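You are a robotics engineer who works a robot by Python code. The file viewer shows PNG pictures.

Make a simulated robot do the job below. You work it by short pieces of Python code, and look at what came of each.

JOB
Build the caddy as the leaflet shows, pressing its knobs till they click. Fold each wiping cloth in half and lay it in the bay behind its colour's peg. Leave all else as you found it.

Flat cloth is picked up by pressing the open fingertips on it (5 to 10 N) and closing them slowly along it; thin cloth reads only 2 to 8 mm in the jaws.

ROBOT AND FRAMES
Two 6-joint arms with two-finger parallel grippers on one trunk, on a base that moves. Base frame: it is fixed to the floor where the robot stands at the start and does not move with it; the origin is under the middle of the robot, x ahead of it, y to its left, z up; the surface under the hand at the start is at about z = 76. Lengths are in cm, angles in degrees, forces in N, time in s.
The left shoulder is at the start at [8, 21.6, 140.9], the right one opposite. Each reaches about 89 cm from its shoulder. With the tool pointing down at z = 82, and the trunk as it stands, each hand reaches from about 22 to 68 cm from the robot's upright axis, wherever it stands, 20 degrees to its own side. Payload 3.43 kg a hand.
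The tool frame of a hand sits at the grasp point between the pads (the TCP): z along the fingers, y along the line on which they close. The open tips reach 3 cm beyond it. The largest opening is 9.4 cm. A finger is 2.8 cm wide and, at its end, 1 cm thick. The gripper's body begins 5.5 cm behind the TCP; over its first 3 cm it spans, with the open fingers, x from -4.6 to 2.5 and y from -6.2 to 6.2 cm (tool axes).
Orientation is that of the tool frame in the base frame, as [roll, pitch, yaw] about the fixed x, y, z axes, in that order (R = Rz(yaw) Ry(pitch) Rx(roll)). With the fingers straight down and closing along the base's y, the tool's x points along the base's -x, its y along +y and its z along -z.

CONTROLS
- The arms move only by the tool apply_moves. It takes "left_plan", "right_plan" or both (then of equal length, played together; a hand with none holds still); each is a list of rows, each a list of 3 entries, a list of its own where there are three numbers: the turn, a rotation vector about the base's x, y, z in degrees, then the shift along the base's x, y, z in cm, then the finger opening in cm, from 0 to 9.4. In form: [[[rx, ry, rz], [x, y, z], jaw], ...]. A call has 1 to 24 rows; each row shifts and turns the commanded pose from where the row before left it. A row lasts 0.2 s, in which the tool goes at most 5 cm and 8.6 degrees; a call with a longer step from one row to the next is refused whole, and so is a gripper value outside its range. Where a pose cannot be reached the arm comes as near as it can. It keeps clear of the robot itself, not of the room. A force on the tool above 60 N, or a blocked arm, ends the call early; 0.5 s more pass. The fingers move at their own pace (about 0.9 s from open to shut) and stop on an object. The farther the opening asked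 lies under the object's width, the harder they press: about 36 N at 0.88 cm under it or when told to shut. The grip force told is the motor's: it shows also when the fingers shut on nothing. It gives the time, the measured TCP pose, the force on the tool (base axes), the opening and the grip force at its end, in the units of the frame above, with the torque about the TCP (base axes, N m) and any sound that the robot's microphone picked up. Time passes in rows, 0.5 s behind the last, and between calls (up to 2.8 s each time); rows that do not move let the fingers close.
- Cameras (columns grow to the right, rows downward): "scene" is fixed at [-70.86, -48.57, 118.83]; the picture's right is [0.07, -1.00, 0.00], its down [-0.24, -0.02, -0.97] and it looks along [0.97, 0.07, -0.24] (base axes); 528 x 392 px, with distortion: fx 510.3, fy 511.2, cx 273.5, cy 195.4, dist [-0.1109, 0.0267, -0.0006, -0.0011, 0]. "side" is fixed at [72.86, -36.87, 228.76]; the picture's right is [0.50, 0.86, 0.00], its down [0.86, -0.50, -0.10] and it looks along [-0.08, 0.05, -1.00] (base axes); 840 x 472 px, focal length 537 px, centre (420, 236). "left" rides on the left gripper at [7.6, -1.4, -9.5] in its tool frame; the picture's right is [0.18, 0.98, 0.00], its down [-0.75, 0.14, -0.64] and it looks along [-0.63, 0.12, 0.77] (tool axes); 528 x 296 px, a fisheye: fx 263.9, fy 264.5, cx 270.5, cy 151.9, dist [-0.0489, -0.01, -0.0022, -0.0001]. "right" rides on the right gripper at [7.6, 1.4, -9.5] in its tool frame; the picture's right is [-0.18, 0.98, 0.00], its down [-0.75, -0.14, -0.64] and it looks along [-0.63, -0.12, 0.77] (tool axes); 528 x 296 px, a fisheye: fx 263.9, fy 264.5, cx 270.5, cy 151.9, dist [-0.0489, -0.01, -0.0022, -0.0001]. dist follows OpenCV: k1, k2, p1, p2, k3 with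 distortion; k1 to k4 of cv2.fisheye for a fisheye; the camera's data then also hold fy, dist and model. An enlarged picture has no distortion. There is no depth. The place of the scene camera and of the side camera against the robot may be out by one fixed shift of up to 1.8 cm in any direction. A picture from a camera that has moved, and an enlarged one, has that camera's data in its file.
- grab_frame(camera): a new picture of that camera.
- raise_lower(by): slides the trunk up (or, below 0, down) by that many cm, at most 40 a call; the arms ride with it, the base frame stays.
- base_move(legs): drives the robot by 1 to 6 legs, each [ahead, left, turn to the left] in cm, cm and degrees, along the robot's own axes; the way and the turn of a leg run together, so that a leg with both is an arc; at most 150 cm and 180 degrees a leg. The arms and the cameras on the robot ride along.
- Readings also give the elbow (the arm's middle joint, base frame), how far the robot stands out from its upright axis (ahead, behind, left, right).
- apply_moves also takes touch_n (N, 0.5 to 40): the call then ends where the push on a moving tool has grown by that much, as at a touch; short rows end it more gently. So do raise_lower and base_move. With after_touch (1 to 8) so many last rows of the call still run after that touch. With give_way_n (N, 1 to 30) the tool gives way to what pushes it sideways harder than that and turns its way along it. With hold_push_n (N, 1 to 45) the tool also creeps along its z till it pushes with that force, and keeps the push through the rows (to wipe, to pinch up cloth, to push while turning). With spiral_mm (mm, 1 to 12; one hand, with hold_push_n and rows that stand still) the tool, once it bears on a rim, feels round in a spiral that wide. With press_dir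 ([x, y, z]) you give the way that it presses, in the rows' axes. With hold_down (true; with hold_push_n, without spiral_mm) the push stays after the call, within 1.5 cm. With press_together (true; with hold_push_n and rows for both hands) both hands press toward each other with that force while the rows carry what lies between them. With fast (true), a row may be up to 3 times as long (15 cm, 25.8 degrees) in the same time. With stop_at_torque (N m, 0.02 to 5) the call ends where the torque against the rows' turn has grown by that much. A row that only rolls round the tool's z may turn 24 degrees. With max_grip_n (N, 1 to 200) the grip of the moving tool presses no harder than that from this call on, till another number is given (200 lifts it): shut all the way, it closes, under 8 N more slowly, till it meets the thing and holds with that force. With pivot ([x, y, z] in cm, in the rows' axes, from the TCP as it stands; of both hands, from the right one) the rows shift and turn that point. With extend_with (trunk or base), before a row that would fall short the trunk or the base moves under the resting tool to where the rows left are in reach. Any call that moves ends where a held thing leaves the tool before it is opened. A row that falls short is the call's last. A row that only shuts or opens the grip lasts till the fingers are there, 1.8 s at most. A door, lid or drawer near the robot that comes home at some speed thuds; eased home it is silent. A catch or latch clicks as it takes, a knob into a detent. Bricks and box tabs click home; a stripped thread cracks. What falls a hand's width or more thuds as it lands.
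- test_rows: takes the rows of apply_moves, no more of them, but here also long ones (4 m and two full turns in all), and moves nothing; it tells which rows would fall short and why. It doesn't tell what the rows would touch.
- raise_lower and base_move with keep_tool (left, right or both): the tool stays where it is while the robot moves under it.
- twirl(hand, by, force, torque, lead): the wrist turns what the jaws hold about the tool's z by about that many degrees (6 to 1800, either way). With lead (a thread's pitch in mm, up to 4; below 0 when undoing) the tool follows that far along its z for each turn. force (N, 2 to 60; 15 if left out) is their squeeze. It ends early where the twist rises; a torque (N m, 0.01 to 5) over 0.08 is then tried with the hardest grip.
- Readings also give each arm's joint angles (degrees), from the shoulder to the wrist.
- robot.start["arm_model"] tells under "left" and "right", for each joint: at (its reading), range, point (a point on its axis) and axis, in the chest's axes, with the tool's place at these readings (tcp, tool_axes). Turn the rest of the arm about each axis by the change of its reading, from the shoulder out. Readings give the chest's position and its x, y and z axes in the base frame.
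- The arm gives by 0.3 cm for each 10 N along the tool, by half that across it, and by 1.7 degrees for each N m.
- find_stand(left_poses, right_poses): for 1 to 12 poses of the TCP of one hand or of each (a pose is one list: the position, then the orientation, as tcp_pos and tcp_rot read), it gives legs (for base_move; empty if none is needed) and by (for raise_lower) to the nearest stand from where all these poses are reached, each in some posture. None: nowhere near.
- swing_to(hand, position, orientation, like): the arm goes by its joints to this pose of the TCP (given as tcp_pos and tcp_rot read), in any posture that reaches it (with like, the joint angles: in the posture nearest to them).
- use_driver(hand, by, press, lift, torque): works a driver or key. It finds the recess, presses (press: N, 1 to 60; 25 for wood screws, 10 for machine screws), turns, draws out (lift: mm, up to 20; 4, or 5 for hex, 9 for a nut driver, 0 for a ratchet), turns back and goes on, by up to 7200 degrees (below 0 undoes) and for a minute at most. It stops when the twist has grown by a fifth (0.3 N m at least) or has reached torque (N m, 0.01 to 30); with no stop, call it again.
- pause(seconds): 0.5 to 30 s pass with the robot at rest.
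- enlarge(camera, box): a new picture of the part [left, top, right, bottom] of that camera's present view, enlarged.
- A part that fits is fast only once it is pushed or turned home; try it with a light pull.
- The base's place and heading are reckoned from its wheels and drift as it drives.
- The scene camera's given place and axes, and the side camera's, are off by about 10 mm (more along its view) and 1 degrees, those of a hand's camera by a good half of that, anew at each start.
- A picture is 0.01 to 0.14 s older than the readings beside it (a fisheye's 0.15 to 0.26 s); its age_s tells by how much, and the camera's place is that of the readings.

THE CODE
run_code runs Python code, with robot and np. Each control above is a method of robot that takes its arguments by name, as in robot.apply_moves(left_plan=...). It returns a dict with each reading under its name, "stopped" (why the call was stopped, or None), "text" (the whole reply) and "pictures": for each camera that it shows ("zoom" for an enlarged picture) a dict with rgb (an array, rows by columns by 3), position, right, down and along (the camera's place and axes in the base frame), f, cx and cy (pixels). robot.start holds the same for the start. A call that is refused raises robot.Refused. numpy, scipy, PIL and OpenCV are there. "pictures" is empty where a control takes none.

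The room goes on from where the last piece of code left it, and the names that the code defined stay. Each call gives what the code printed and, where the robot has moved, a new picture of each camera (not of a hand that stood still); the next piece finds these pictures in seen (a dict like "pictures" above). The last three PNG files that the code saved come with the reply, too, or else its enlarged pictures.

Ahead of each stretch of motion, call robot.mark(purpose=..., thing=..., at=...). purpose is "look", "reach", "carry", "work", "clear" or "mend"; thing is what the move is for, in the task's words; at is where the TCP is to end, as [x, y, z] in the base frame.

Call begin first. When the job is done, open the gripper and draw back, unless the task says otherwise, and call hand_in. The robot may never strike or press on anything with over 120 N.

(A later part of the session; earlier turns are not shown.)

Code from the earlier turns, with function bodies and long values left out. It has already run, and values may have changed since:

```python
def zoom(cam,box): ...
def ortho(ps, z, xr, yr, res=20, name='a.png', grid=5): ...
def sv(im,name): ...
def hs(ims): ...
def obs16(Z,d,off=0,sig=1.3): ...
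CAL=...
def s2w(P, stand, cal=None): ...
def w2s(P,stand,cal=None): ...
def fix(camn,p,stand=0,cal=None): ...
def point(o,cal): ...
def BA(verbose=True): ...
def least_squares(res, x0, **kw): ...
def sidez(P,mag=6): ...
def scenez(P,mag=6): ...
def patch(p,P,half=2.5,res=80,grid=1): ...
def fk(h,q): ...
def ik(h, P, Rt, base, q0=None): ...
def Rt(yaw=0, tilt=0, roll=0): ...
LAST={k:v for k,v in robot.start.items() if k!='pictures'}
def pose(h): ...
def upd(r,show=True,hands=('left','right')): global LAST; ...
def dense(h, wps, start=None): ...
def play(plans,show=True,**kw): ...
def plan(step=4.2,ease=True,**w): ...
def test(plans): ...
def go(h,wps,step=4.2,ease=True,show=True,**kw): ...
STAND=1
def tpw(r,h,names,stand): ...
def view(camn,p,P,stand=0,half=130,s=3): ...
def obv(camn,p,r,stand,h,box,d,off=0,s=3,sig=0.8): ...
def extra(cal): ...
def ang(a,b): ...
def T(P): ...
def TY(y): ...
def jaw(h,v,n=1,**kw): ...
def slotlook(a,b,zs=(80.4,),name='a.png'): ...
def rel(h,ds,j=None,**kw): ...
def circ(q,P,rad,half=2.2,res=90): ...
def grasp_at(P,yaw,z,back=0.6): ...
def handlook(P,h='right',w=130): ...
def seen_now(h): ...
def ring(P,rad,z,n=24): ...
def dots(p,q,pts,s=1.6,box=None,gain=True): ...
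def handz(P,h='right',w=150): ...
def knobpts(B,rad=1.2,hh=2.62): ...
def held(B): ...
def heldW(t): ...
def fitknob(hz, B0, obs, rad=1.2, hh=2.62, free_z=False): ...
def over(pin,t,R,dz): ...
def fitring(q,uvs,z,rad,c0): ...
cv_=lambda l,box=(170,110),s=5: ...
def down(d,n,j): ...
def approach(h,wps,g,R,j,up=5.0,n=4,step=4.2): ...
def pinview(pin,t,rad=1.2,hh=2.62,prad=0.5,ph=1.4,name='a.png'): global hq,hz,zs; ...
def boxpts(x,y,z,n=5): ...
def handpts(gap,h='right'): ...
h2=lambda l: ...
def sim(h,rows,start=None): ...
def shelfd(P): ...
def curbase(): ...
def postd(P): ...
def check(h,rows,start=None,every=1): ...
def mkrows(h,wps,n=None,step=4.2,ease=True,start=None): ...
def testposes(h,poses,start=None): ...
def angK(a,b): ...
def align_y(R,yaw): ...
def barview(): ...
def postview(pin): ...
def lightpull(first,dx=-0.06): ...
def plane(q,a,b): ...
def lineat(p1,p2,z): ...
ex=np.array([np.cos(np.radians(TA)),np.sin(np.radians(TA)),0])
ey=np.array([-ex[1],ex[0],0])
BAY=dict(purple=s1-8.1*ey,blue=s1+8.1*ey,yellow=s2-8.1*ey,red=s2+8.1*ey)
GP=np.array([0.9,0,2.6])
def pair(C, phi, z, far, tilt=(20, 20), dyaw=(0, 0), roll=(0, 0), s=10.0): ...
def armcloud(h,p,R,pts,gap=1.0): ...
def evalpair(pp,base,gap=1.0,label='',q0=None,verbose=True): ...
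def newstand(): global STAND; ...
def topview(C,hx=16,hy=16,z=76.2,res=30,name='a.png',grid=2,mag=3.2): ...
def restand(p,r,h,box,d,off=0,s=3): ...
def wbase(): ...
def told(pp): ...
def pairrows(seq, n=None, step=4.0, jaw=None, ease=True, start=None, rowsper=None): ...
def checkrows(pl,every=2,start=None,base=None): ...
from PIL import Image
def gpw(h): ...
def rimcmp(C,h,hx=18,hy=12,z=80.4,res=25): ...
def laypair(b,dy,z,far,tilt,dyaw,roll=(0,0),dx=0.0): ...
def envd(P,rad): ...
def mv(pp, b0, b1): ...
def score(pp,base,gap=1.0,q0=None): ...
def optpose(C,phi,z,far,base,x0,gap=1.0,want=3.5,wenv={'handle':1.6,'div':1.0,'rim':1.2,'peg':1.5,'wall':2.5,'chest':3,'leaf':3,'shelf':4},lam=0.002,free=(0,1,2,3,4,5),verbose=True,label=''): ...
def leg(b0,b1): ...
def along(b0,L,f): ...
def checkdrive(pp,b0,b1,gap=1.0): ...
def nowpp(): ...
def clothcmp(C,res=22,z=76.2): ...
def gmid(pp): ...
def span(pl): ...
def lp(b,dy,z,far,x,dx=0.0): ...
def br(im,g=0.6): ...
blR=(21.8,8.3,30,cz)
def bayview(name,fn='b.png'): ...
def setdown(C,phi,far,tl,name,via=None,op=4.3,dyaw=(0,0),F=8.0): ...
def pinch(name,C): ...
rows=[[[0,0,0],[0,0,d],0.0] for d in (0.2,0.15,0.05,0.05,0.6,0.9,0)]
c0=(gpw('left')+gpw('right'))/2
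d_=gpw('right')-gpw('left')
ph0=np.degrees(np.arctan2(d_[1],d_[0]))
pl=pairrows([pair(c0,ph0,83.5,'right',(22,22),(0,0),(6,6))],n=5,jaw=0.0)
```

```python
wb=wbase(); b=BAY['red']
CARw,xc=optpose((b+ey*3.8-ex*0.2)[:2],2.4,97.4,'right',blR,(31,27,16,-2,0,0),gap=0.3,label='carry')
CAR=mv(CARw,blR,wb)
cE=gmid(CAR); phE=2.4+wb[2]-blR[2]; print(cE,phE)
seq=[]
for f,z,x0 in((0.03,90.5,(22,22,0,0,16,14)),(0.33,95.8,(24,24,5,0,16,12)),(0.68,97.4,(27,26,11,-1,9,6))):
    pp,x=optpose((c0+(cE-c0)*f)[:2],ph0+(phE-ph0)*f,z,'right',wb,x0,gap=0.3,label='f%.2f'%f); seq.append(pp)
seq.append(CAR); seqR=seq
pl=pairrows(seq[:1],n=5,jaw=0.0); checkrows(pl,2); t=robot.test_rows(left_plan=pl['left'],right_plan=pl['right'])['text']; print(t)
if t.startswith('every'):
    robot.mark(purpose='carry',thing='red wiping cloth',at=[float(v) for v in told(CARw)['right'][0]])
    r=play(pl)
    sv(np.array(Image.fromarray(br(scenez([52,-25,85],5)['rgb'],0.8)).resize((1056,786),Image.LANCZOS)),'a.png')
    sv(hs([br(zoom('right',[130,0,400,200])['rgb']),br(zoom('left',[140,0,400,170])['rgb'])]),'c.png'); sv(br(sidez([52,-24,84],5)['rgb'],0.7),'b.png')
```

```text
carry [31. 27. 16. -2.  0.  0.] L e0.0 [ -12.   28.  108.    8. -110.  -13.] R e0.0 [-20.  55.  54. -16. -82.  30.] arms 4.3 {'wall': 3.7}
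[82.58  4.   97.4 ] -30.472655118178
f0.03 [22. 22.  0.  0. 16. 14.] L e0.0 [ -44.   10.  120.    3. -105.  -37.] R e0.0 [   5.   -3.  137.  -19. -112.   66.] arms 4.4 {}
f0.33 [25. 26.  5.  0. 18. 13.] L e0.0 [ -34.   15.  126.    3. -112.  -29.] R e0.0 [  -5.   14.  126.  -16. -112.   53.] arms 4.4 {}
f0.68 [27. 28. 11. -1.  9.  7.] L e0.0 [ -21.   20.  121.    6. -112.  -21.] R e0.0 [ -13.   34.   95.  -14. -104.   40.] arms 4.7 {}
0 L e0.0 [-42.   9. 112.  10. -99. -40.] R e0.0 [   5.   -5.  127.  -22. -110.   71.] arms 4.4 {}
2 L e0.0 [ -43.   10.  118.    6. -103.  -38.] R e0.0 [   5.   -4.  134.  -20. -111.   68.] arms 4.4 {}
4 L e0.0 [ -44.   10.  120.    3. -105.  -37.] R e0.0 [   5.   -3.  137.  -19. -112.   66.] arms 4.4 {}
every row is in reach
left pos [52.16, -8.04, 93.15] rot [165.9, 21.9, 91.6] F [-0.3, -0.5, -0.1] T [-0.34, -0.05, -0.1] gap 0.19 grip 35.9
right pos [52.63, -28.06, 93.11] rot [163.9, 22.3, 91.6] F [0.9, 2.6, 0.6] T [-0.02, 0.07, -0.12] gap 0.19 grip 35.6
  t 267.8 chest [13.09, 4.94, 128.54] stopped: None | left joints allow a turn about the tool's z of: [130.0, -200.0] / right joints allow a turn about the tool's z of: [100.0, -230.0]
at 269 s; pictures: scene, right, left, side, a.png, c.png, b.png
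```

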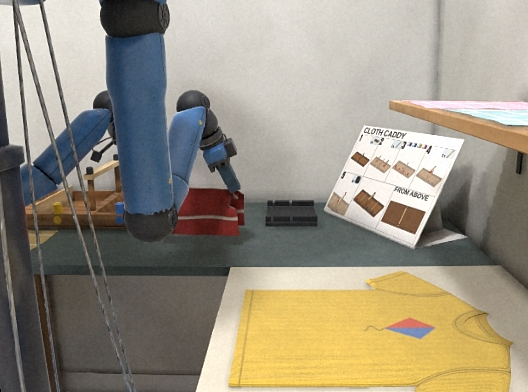

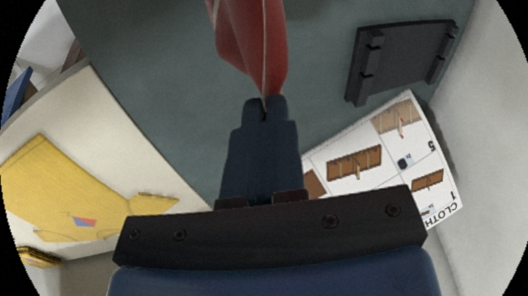

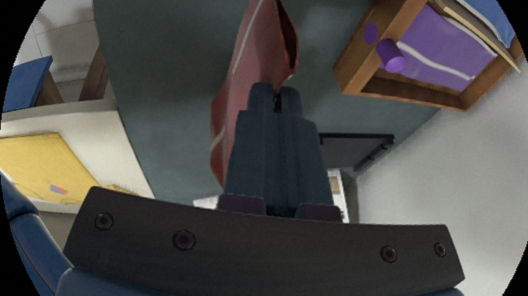

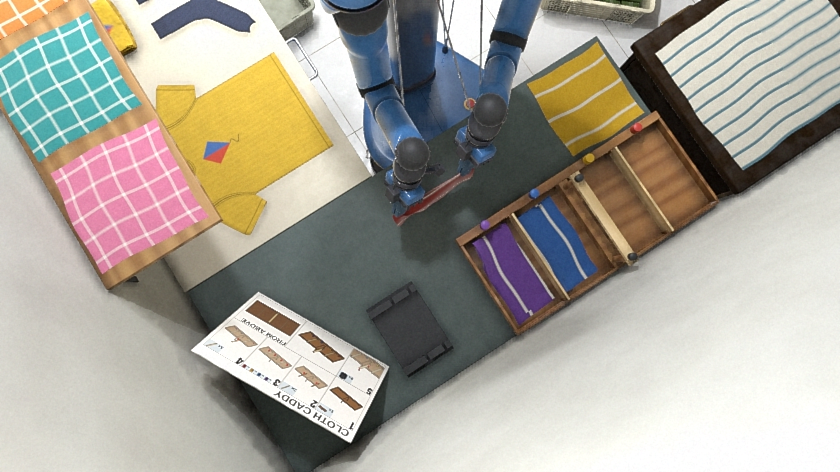

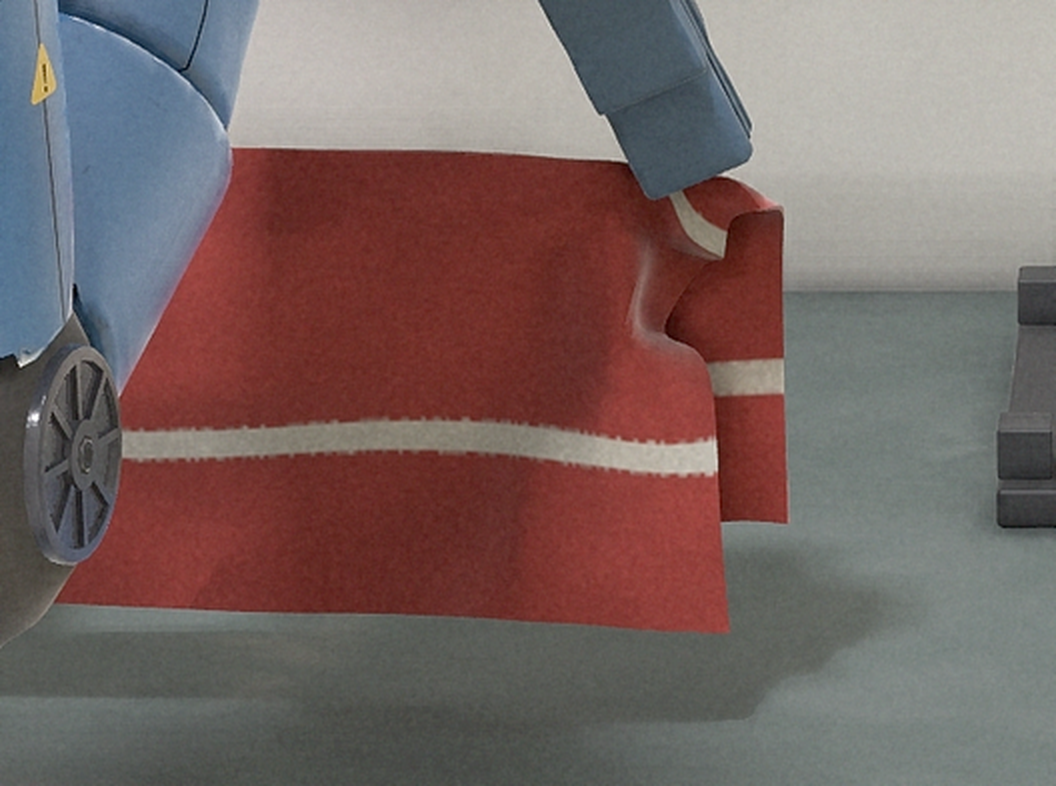

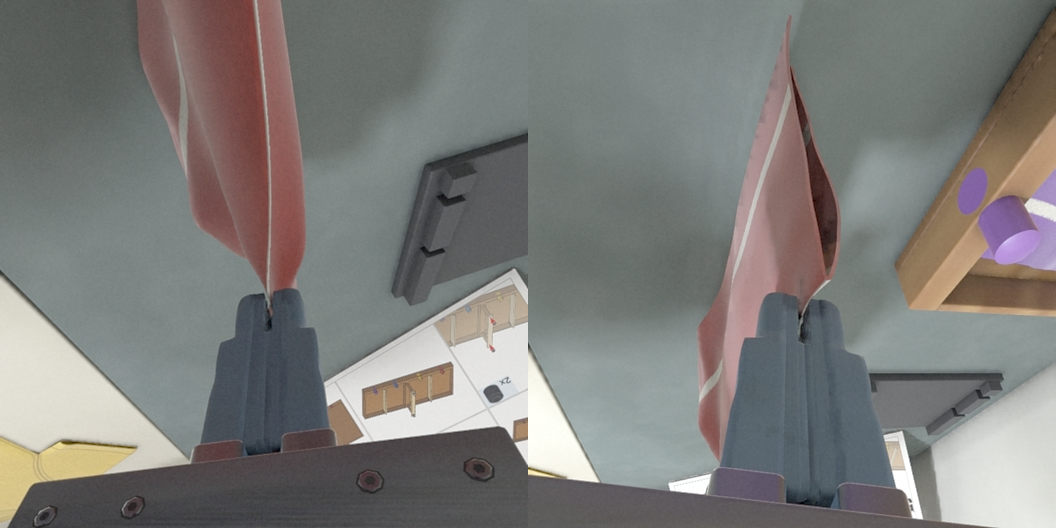

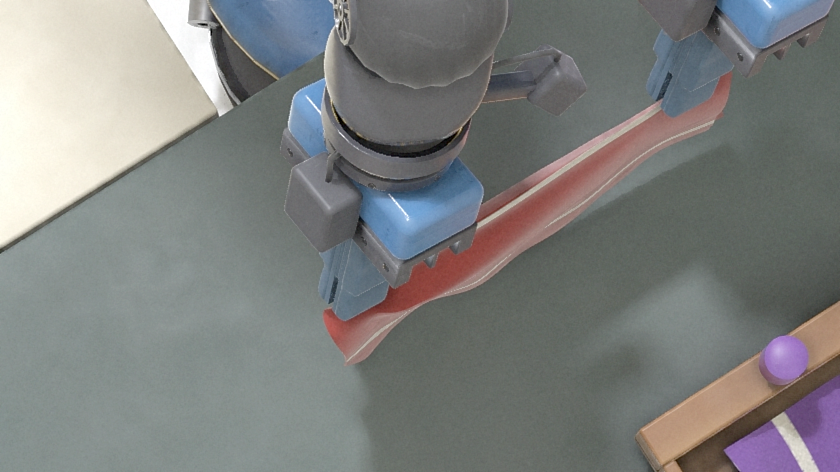

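```python
wb=wbase()
CARw,xc=optpose((b+ey*2.5-ex*4.5)[:2],2.4,107.6,'right',blR,(31,34,16,-2,0,0),gap=0.3,label='carry')
CAR=mv(CARw,blR,wb); cE=gmid(CAR); phE=2.4+wb[2]-blR[2]; print(cE,phE)
c1=(gpw('left')+gpw('right'))/2; d_=gpw('right')-gpw('left'); ph1=np.degrees(np.arctan2(d_[1],d_[0]))
seq=[]
for f,z,x0 in((0.25,97.0,(24,26,4,0,18,14)),(0.62,104.5,(28,31,10,-1,12,9))):
    pp,x=optpose((c1+(cE-c1)*f)[:2],ph1+(phE-ph1)*f,z,'right',wb,x0,gap=0.3,label='f%.2f'%f); seq.append(pp)
seq.append(CAR)
pl=pairrows(seq,step=3.4,jaw=0.0); print(len(pl['left'])); checkrows(pl,2); print(span(pl))
def clothclear(pl,Lh=13.0):
    S={h:sim(h,pl[h]) for h in pl}; out=[]
    for i in range(len(pl['left'])):
        A,B_=[s2w(S[h][i][0]+S[h][i][1]@GP,STAND) for h in('left','right')]; out.append(sheet(A,B_,Lh))
    return out
def sheet(A,B_,Lh=13.0):
    P=np.array([A+(B_-A)*u-[0,0,v] for u in np.linspace(-0.15,1.15,14) for v in np.linspace(0,Lh,8)]); E=envd(P,np.zeros(len(P)))
    k=min(E,key=E.get); return (k,round(float(E[k]),1))
print(clothclear(pl)); print(robot.test_rows(left_plan=pl['left'],right_plan=pl['right'])['text']); L=checkdrive(CAR,wb,blR,0.3)
for f in np.linspace(0,1,11):
    q=mv(CAR,wb,along(wb,L,f)); print(sheet(*[p+R@GP for p,R in q.values()]),end=' ')
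```

```text
carry [31. 45. 16. -2. -0.  1.] L e0.0 [ -11.   24.  132.   13. -112.   -9.] R e0.0 [ -22.   55.   73.  -17. -101.   27.] arms 5.2 {}
[ 78.23   5.07 107.59] -30.472655118178
f0.25 [27. 28.  5.  0. 21. 15.] L e0.0 [ -37.   13.  130.    2. -112.  -29.] R e0.0 [  -3.    9.  135.  -17. -112.   54.] arms 4.5 {}
f0.62 [33. 41. 11. -1. 15. 13.] L e0.0 [ -24.   17.  138.    5. -112.  -18.] R e0.0 [ -14.   31.  115.  -16. -112.   38.] arms 6.0 {}
16
0 L e0.0 [ -43.   11.  122.    3. -106.  -36.] R e0.0 [   4.   -2.  137.  -19. -112.   64.] arms 4.3 {}
2 L e0.0 [ -39.   12.  128.    3. -110.  -32.] R e0.0 [  -1.    4.  136.  -18. -112.   58.] arms 4.4 {}
4 L e0.0 [ -35.   13.  132.    3. -112.  -28.] R e0.0 [  -5.   11.  133.  -17. -113.   52.] arms 4.7 {}
6 L e0.0 [ -30.   15.  135.    4. -113.  -24.] R e0.0 [  -9.   20.  127.  -17. -114.   45.] arms 5.3 {}
8 L e0.0 [ -25.   16.  138.    5. -113.  -20.] R e0.0 [ -13.   28.  118.  -16. -113.   40.] arms 6.1 {}
10 L e0.0 [ -20.   19.  137.    7. -113.  -16.] R e0.0 [ -16.   37.  107.  -16. -111.   35.] arms 5.9 {}
12 L e0.0 [ -15.   22.  135.   10. -113.  -12.] R e0.0 [ -19.   46.   92.  -17. -108.   30.] arms 5.7 {}
14 L e0.0 [ -11.   24.  132.   12. -113.   -9.] R e0.0 [ -22.   54.   77.  -17. -103.   27.] arms 5.3 {}
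15 L e0.0 [ -11.   24.  132.   13. -112.   -9.] R e0.0 [ -22.   55.   73.  -17. -101.   27.] arms 5.2 {}
[20.04, 20.04, 20.03, 20.01, 19.97, 19.95, 19.96, 19.98, 20.0, 20.01, 20.02, 20.01, 20.0, 19.99, 19.99, 20.0]
[('rim', 12.4), ('rim', 10.6), ('rim', 8.6), ('rim', 6.8), ('rim', 5.8), ('peg', 4.5), ('peg', 4.8), ('peg', 6.0), ('peg', 7.4), ('peg', 8.6), ('handle', 8.6), ('handle', 7.2), ('handle', 6.0), ('handle', 4.9), ('handle', 3.9), ('handle', 3.5)]
every row is in reach
drive [13.5  5.  -2.9] L e0.0 [ -11.   24.  132.   13. -112.   -9.] R e0.0 [ -22.   55.   73.  -17. -101.   27.] arms 5.2 {}
drive [15.7  5.3  5.3] L e0.0 [ -11.   24.  132.   13. -112.   -9.] R e0.0 [ -22.   55.   73.  -17. -101.   27.] arms 5.2 {}
drive [17.9  6.  13.6] L e0.0 [ -11.   24.  132.   13. -112.   -9.] R e0.0 [ -22.   55.   73.  -17. -101.   27.] arms 5.2 {}
drive [19.9  7.  21.8] L e0.0 [ -11.   24.  132.   13. -112.   -9.] R e0.0 [ -22.   55.   73.  -17. -101.   27.] arms 5.2 {}
drive [21.8  8.3 30. ] L e0.0 [ -11.   24.  132.   13. -112.   -9.] R e0.0 [ -22.   55.   73.  -17. -101.   27.] arms 5.2 {}
('handle', 3.5) ('handle', 1.3) ('handle', 1.3) ('handle', 3.2) ('handle', 1.2) ('handle', 4.2) ('wall', 4.9) ('wall', 5.1) ('wall', 5.6) ('wall', 6.4) ('wall', 7.4)
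at 269 s; pictures: scene, side
```

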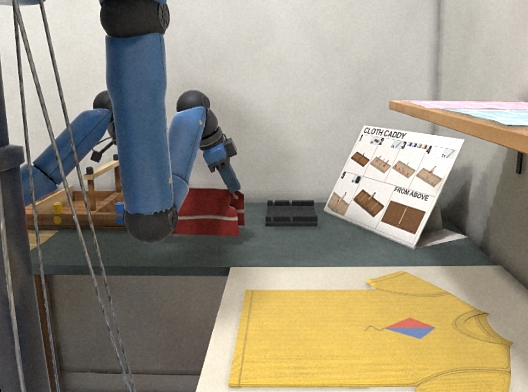

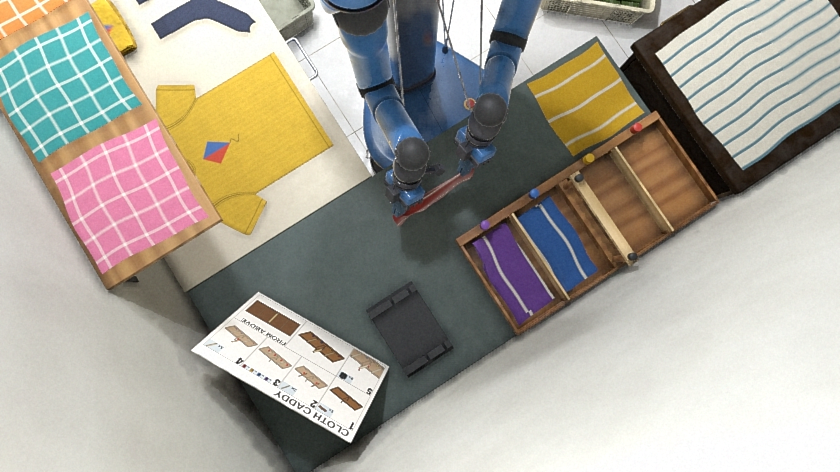

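```python
robot.mark(purpose='carry',thing='red wiping cloth',at=[float(v) for v in told(CARw)['right'][0]])
r=play(pl)
if not r['stopped'] and min(LAST['left_finger_gap'],LAST['right_finger_gap'])>0.12:
    sv(br(scenez([78,5,100],4)['rgb'],0.8),'a.png')
    wb=wbase(); L=leg(wb,blR); print(L,gpw('left'),gpw('right'))
```

```text
left pos [68.29, 10.74, 110.12] rot [178.3, 44.5, 147.5] F [-0.6, 0.1, -0.8] T [-0.15, -0.36, 0.07] gap 0.19 grip 36.0
right pos [85.96, 0.23, 110.33] rot [-179.8, 30.7, 165.6] F [-0.2, 0.6, 1.9] T [-0.06, 0.2, 0.04] gap 0.19 grip 36.3
  t 272.5 chest [13.09, 4.97, 128.55] stopped: None | left joints allow a turn about the tool's z of: [160.0, -180.0] / right joints allow a turn about the tool's z of: [140.0, -190.0]
[9.008686440735161, 1.2642266778619837, 32.87837777861241] [ 69.7   10.14 107.64] [ 86.85   0.04 107.63]
at 273 s; pictures: scene, right, left, side, a.png
```

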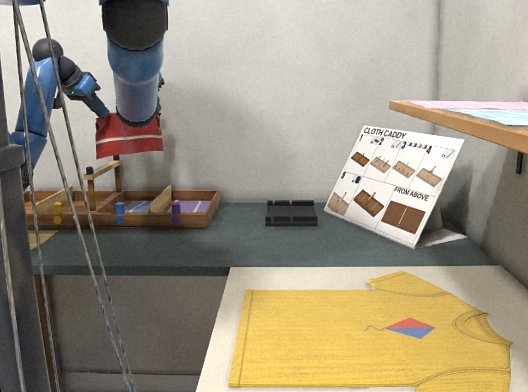

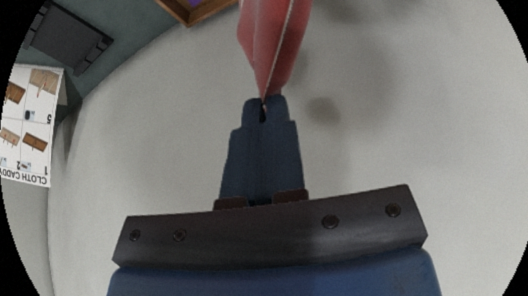

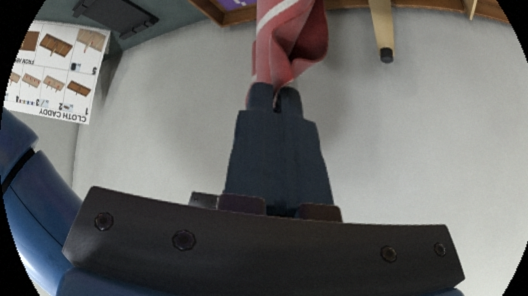

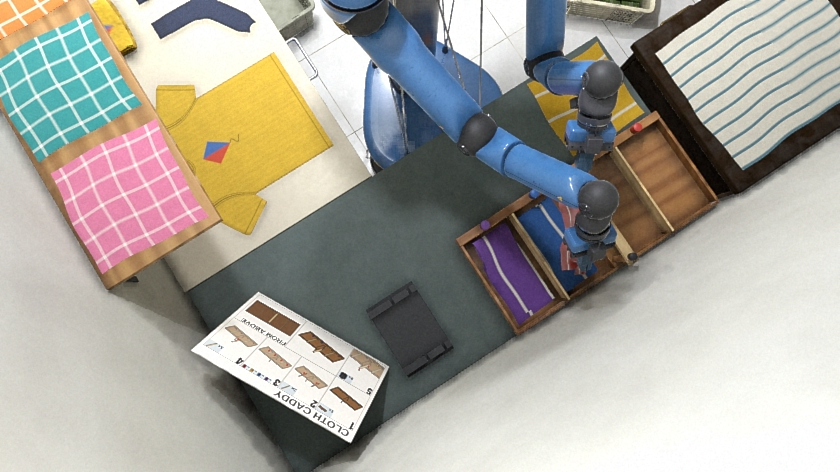

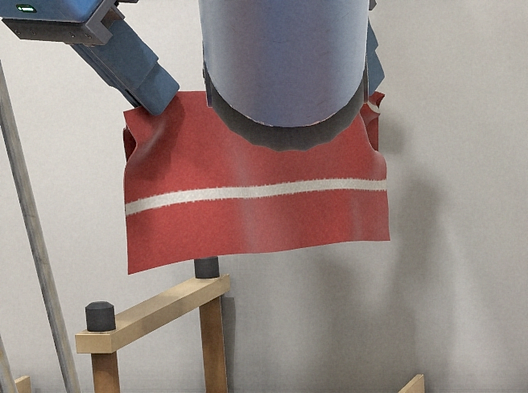

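```python
r=upd(robot.base_move(legs=[L])); newstand(); print(wbase(),gpw('left'),gpw('right'))
sv(rimcmp((84,40),'left'),'a.png'); sv(sidez([78,42,95],3.5)['rgb'],'c.png')
```

```text
left pos [63.31, 43.32, 110.12] rot [178.2, 44.5, -178.9] F [1.5, 4.2, 0.1] T [-0.32, 0.0, -0.41] gap 0.19 grip 35.9
right pos [83.87, 44.35, 110.34] rot [-179.9, 30.8, -161.0] F [-0.5, 0.1, 0.5] T [0.23, 0.13, 0.09] gap 0.19 grip 35.7
  t 275.6 chest [20.56, 7.97, 128.55] stopped: None | 
(np.float64(20.927854377534878), np.float64(7.995990139980202), np.float64(30.740528573399235), 128.55) [ 64.9   43.4  107.64] [ 84.81  44.48 107.65]
at 277 s; pictures: scene, right, left, side, a.png, c.png
```

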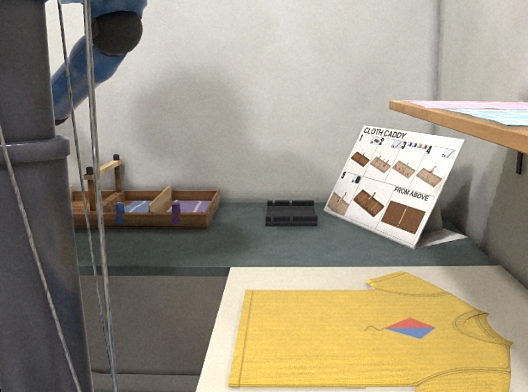

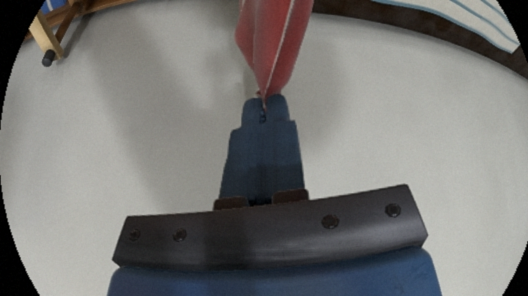

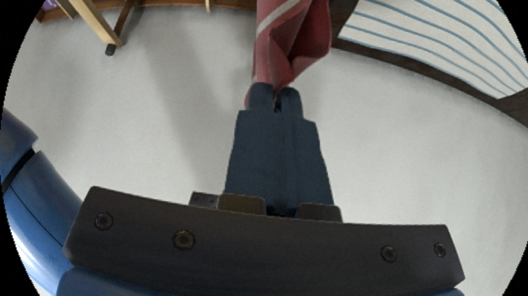

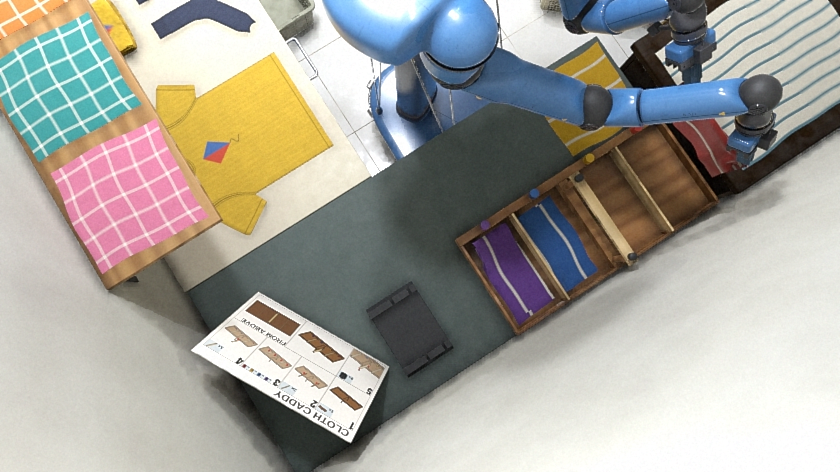

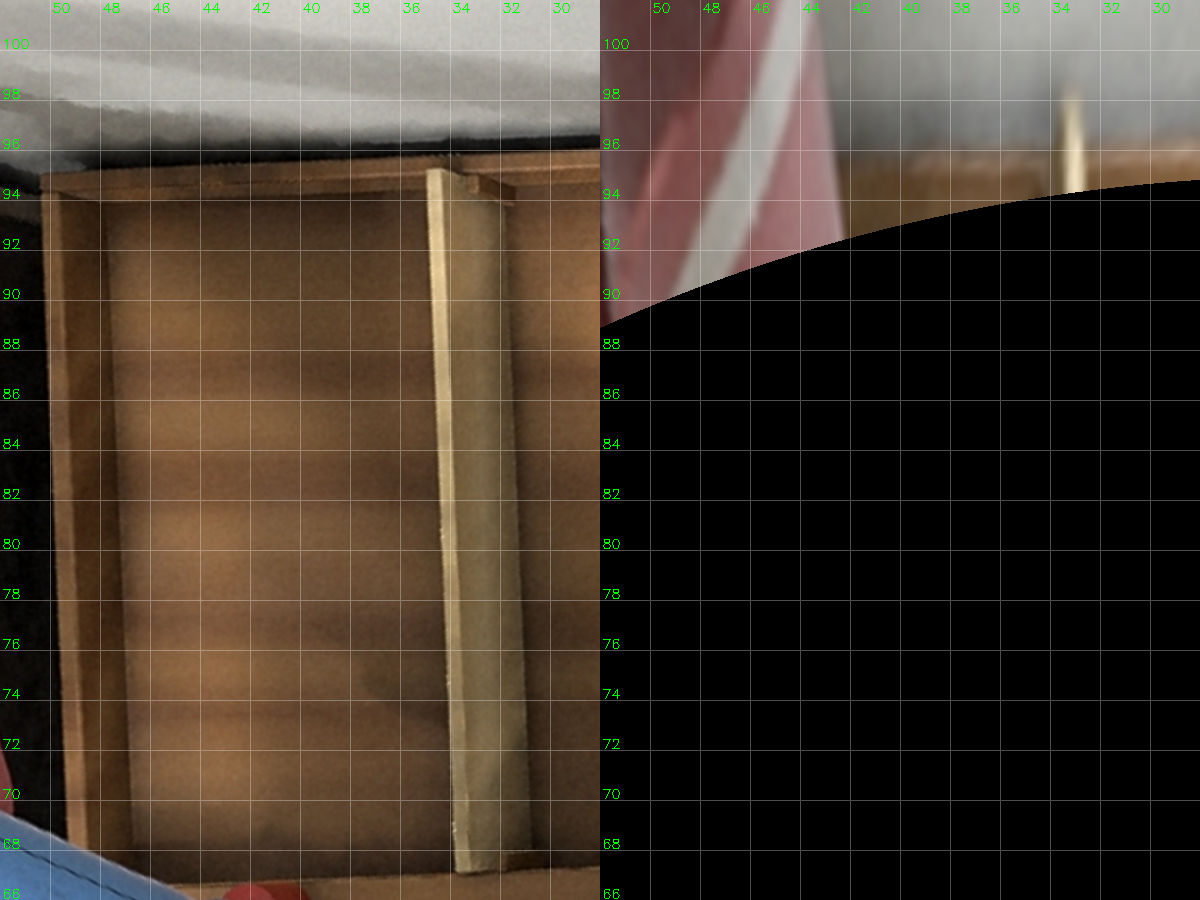

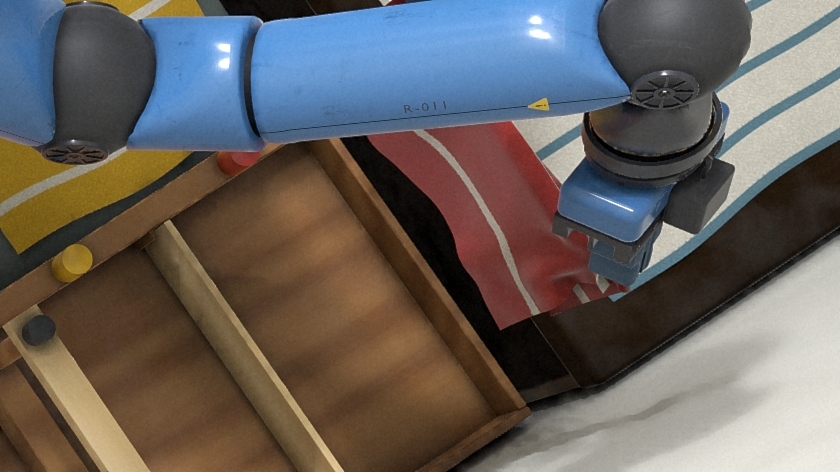

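```python
wb=wbase()
for dy,z,x in((3.8,96.0,(33,27,16,-2,0,0)),(7.2,89,(36,26,16,0,0,0)),(7.2,89,(38,26,14,0,0,0)),(7.2,89,(36,26,12,0,6,0)),(7.2,89,(34,26,14,0,6,0)),(0,85,(30,26,16,0,0,0)),(-4.4,79.5,(27,25,15,0,0,0))):
    evalpair(lp(b,dy,z,'right',x,-0.3),wb,0.3,'  %.1f %.1f %s'%(dy,z,x))
seq=[lp(b,3.4,102.5,'right',(32,36,16,-2,0,0),-2.0),lp(b,4.0,96.0,'right',(33,27,16,-2,0,0),-0.3)]
pl=pairrows(seq,step=2.6,jaw=0.0); print(len(pl['left'])); checkrows(pl,2); print(clothclear(pl)); t=robot.test_rows(left_plan=pl['left'],right_plan=pl['right'])['text']; print(t)
if t.startswith('every'):
    r=play(pl); print(gpw('left'),gpw('right'))
```

```text
3.8 96.0 (33, 27, 16, -2, 0, 0) L e0.0 [ -13.   28.  105.    8. -106.  -13.] R e0.0 [-19.  54.  54. -17. -79.  31.] arms 4.3 {'wall': 3.8}
  7.2 89.0 (36, 26, 16, 0, 0, 0) L e0.0 [-10.  24.  97.   8. -96. -16.] R e0.0 [-22.  59.  30. -23. -59.  41.] arms 4.2 {'wall': 3.9, 'chest': 2.9}
  7.2 89.0 (38, 26, 14, 0, 0, 0) L e0.0 [-10.  24.  97.   8. -96. -16.] R e0.0 [-23.  57.  31. -25. -59.  44.] arms 3.7 {'wall': 3.9, 'chest': 2.9}
  7.2 89.0 (36, 26, 12, 0, 6, 0) L e0.0 [-10.  24.  97.   8. -96. -16.] R e0.0 [-21.  55.  37. -18. -60.  40.] arms 4.4 {'wall': 3.8, 'chest': 2.9}
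  7.2 89.0 (34, 26, 14, 0, 6, 0) L e0.0 [-10.  24.  97.   8. -96. -16.] R e0.0 [-20.  56.  36. -15. -60.  36.] arms 4.4 {'wall': 3.8, 'chest': 2.9}
  0.0 85.0 (30, 26, 16, 0, 0, 0) L e0.0 [-18.  19.  97.   4. -90.  -9.] R e0.0 [-16.  47.  48. -15. -69.  31.] arms 4.1 {'wall': 3.8, 'peg': 3.5}
  -4.4 79.5 (27, 25, 15, 0, 0, 0) L e0.0 [-24.  17.  91.   2. -82.  -4.] R e0.0 [-13.  43.  47. -13. -66.  29.] arms 4.1 {'wall': 3.7, 'div': 1.3, 'rim': 1.8, 'peg': 2.1}
7
0 L e0.0 [ -11.   25.  128.   12. -112.   -9.] R e0.0 [-22.  56.  70. -17. -99.  27.] arms 5.2 {}
2 L e0.0 [ -12.   27.  118.   11. -110.  -11.] R e0.0 [-20.  55.  63. -16. -91.  28.] arms 5.2 {}
4 L e0.0 [ -13.   28.  109.    9. -108.  -13.] R e0.0 [-20.  54.  57. -17. -83.  30.] arms 4.7 {'wall': 4.2}
6 L e0.0 [ -13.   28.  105.    8. -106.  -13.] R e0.0 [-19.  54.  53. -17. -78.  31.] arms 4.4 {'wall': 3.9}
[('wall', 7.7), ('wall', 6.2), ('wall', 5.1), ('wall', 4.2), ('peg', 3.3), ('peg', 2.8), ('rim', 2.7)]
every row is in reach
left pos [69.54, 44.91, 98.73] rot [-179.8, 27.0, -179.3] F [0.7, 0.8, 2.0] T [-0.09, -0.01, 0.06] gap 0.19 grip 35.7
right pos [89.23, 45.65, 98.68] rot [-179.8, 32.8, -161.4] F [-0.4, -0.8, 0.5] T [0.25, 0.2, 0.04] gap 0.19 grip 36.1
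  t 279.2 chest [20.57, 8.09, 128.55] stopped: None | left joints allow a turn about the tool's z of: [150.0, -90.0] / right joints allow a turn about the tool's z of: [140.0, -200.0]
[70.33 44.88 96.  ] [90.26 45.8  96.01]
at 279 s; pictures: scene, right, left, side
```

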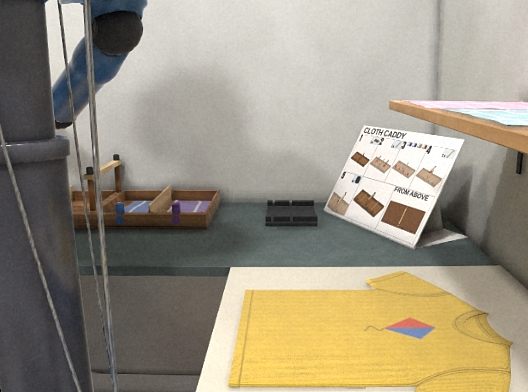

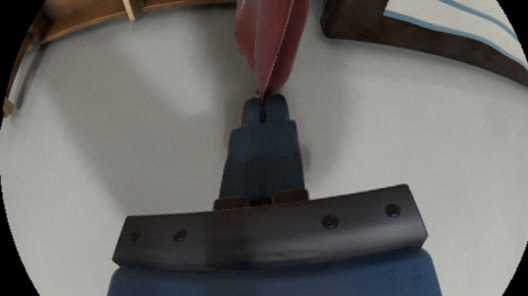

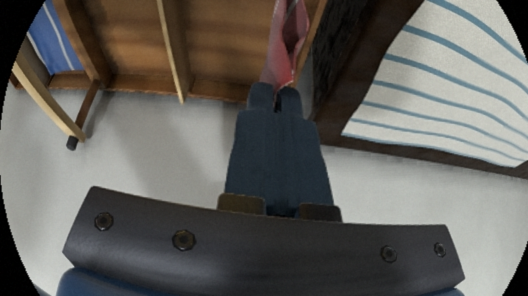

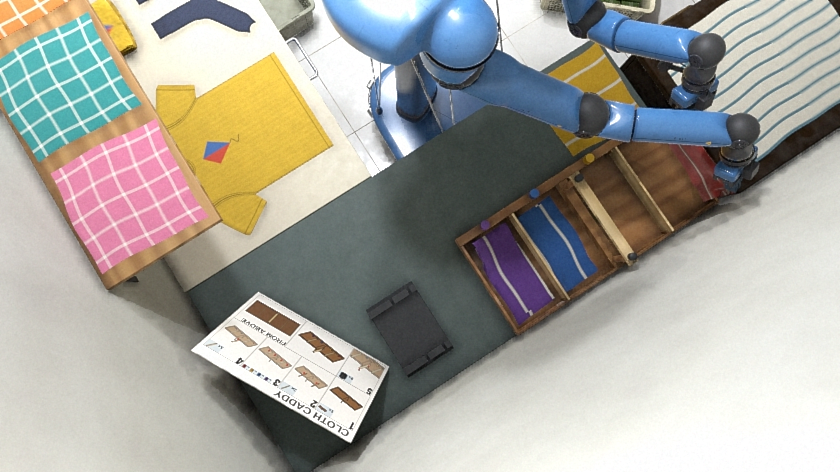

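```python
sv(rimcmp((84,41),'left'),'a.png'); zs_=sidez([86,44,88],5); sv(br(zs_['rgb'],0.8),'c.png')
zl_=zoom('left',[190,0,380,130]); zr_=zoom('right',[170,0,360,130]); sv(hs([br(zl_['rgb']),br(zr_['rgb'])]),'b.png')
```

```text
at 280 s; pictures: a.png, c.png, b.png
```

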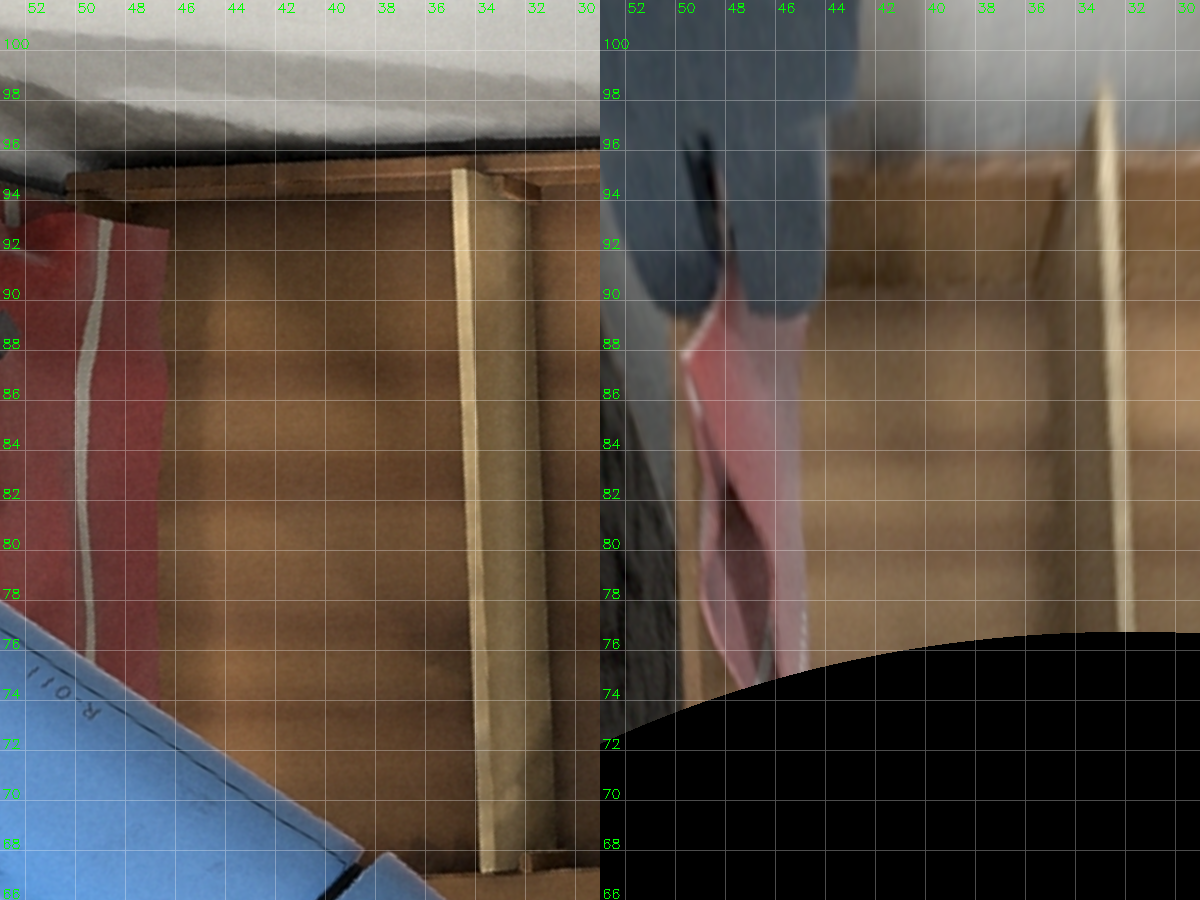

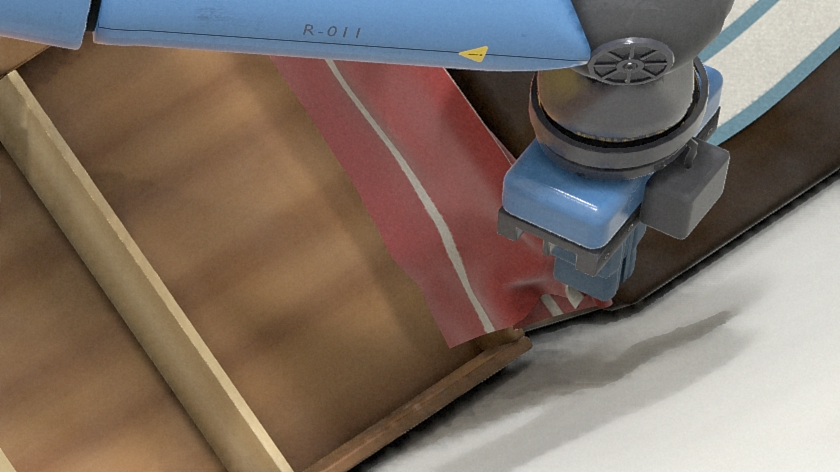

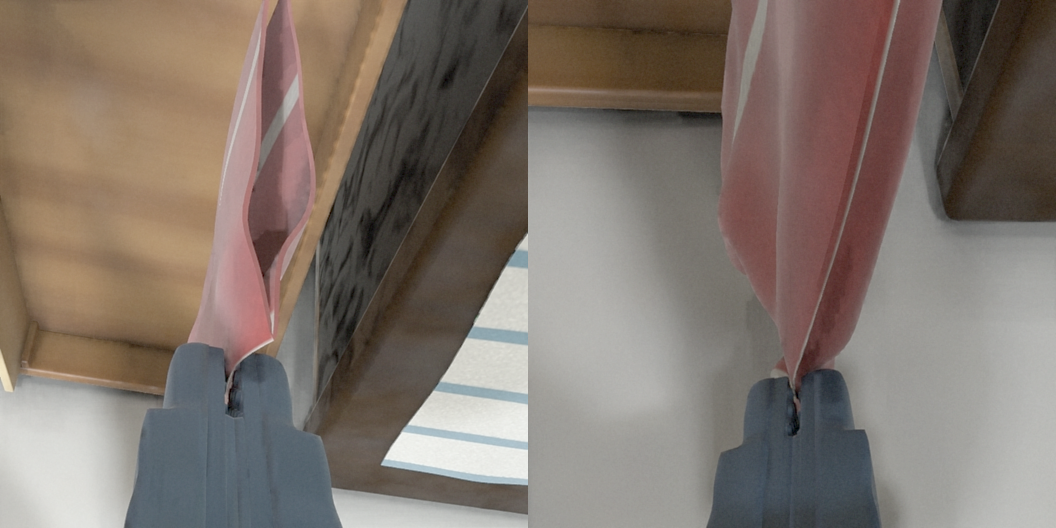

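```python
CAL['stand'][STAND][:2]+=[0,-0.1]
def lpz(b,dy,z,far,x,dx,dzf):
    pp=lp(b,dy,z,far,x,dx); pp[far]=(pp[far][0]+[0,0,dzf],pp[far][1]); return pp
DRR=[(5.3,92.0,(34,26,14,-1,3,0),0.2),(6.4,90.5,(35,26,13,0,5,0),0.4),(7.5,89.5,(36,26,12,0,6,0),0.5),(7.2,88.7,(36,26,12,0,6,0),0.5),(5.6,88.0,(34,26,13,0,5,0),0.3),(3.2,87.3,(32,26,14,0,4,0),0.1),(0.3,85.8,(29,25,14,0,3,0),0),(-2.3,83.2,(27,24,14,0,2,0),0),(-4.4,79.6,(25,24,13,0,1,0),0)]
seq=[lpz(b,dy,z,'right',x,-0.25,dz) for dy,z,x,dz in DRR]
pl=pairrows(seq,n=21,jaw=0.0); checkrows(pl,2); print(span(pl)); evalpair(seq[-1],wbase(),1.4,'open')
t=robot.test_rows(left_plan=pl['left'],right_plan=pl['right'])['text']; print(t)
```

```text
0 L e0.0 [ -13.   27.  104.    8. -106.  -13.] R e0.0 [-19.  54.  52. -17. -77.  31.] arms 4.3 {'wall': 3.9}
2 L e0.0 [ -12.   26.  102.    8. -102.  -14.] R e0.0 [-20.  53.  49. -17. -73.  34.] arms 4.2 {'wall': 3.8}
4 L e0.0 [-11.  25.  99.   8. -99. -15.] R e0.0 [-20.  53.  44. -17. -67.  36.] arms 4.1 {'wall': 3.8}
6 L e0.0 [ -9.  24.  97.   8. -96. -16.] R e0.0 [-21.  55.  38. -18. -61.  40.] arms 4.1 {'wall': 3.8, 'chest': 2.9}
8 L e0.0 [-12.  23.  97.   7. -95. -14.] R e0.0 [-19.  53.  41. -16. -63.  37.] arms 4.1 {'wall': 3.8, 'chest': 4.2}
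10 L e0.0 [-15.  21.  98.   6. -94. -12.] R e0.0 [-18.  50.  46. -14. -67.  33.] arms 4.1 {'wall': 3.8, 'peg': 4.8}
12 L e0.0 [-17.  20.  97.   5. -93. -10.] R e0.0 [-16.  48.  49. -13. -69.  31.] arms 4.0 {'wall': 3.7, 'peg': 4.1}
14 L e0.0 [-20.  20.  96.   4. -91.  -8.] R e0.0 [-15.  46.  50. -12. -70.  30.] arms 3.9 {'wall': 3.7, 'peg': 3.4}
16 L e0.0 [-22.  19.  94.   3. -89.  -6.] R e0.0 [-14.  45.  49. -11. -69.  29.] arms 3.9 {'wall': 3.7, 'div': 3.8, 'rim': 3.6, 'peg': 2.7}
18 L e0.0 [-23.  18.  92.   2. -85.  -5.] R e0.0 [-13.  44.  47. -11. -68.  30.] arms 4.0 {'wall': 3.7, 'div': 2.1, 'rim': 2.1, 'peg': 2.2}
20 L e0.0 [-24.  17.  90.   2. -84.  -4.] R e0.0 [-13.  44.  45. -11. -67.  30.] arms 4.0 {'wall': 3.7, 'div': 1.5, 'rim': 1.8, 'peg': 2.4}
[19.96, 19.97, 19.99, 20.0, 20.01, 20.0, 20.01, 19.99, 20.0, 20.0, 20.0, 20.01, 20.0, 20.0, 20.0, 20.0, 20.0, 20.0, 20.0, 20.0, 20.0]
open L e0.0 [-24.  17.  90.   2. -84.  -4.] R e0.0 [-13.  44.  45. -11. -67.  30.] arms 4.0 {'wall': 3.6, 'div': 0.9, 'rim': 1.7, 'peg': 1.9}
every row is in reach
at 280 s; pictures: scene, side
```

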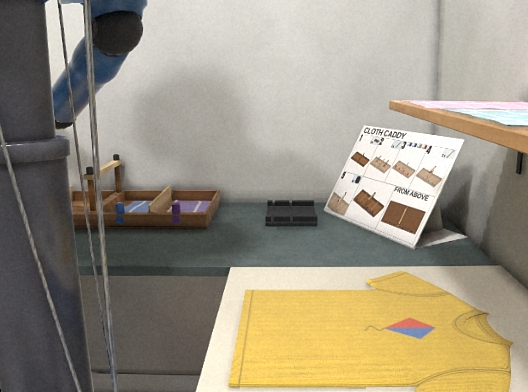

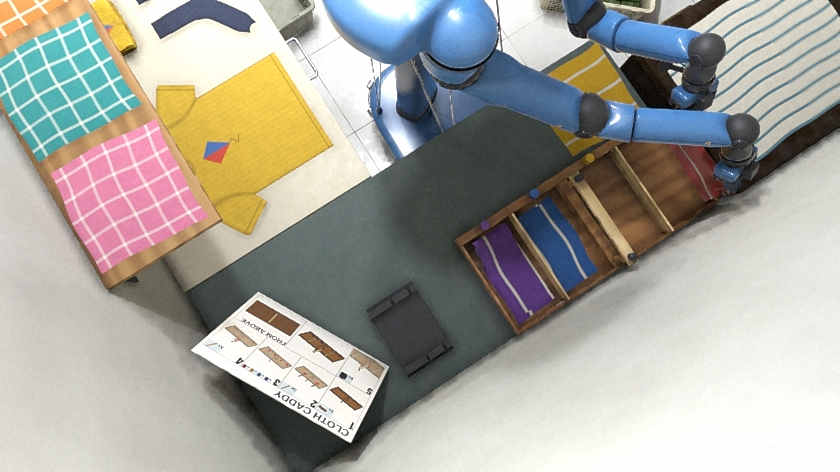

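```python
robot.mark(purpose='carry',thing='red wiping cloth',at=[float(v) for v in told(seq[-1])['right'][0]])
r=play(pl); print(gpw('left'),gpw('right'))
def layview(name):
    c=BAY[name]; ims=[]
    for h in('right','left'):
        p=dict(seen_now(h)); p['rgb']=br(p['rgb']); ims.append(ortho(fix(h,p,STAND),77.2,(c[0]-16,c[0]+16),(c[1]-11,c[1]+11),res=28,name=None,grid=2))
    ims.append(bayview(name,None)); sv(hs(ims),'b.png')
layview('red'); sv(br(zoom('right',[190,0,460,170])['rgb']),'c.png')
```

```text
left pos [70.09, 36.53, 82.29] rot [179.6, 24.3, -177.9] F [-0.4, 0.8, 3.3] T [-0.18, -0.12, 0.06] gap 0.19 grip 36.2
right pos [90.03, 37.18, 82.33] rot [178.4, 25.2, -164.5] F [-2.5, 0.1, 1.5] T [0.02, -0.13, 0.14] gap 0.19 grip 36.4
  t 284.2 chest [20.59, 8.08, 128.55] stopped: None | left joints allow a turn about the tool's z of: [160.0, -170.0] / right joints allow a turn about the tool's z of: [140.0, -200.0]
[70.74 36.43 79.55] [90.69 37.18 79.6 ]
at 284 s; pictures: scene, right, left, side, b.png, c.png
```

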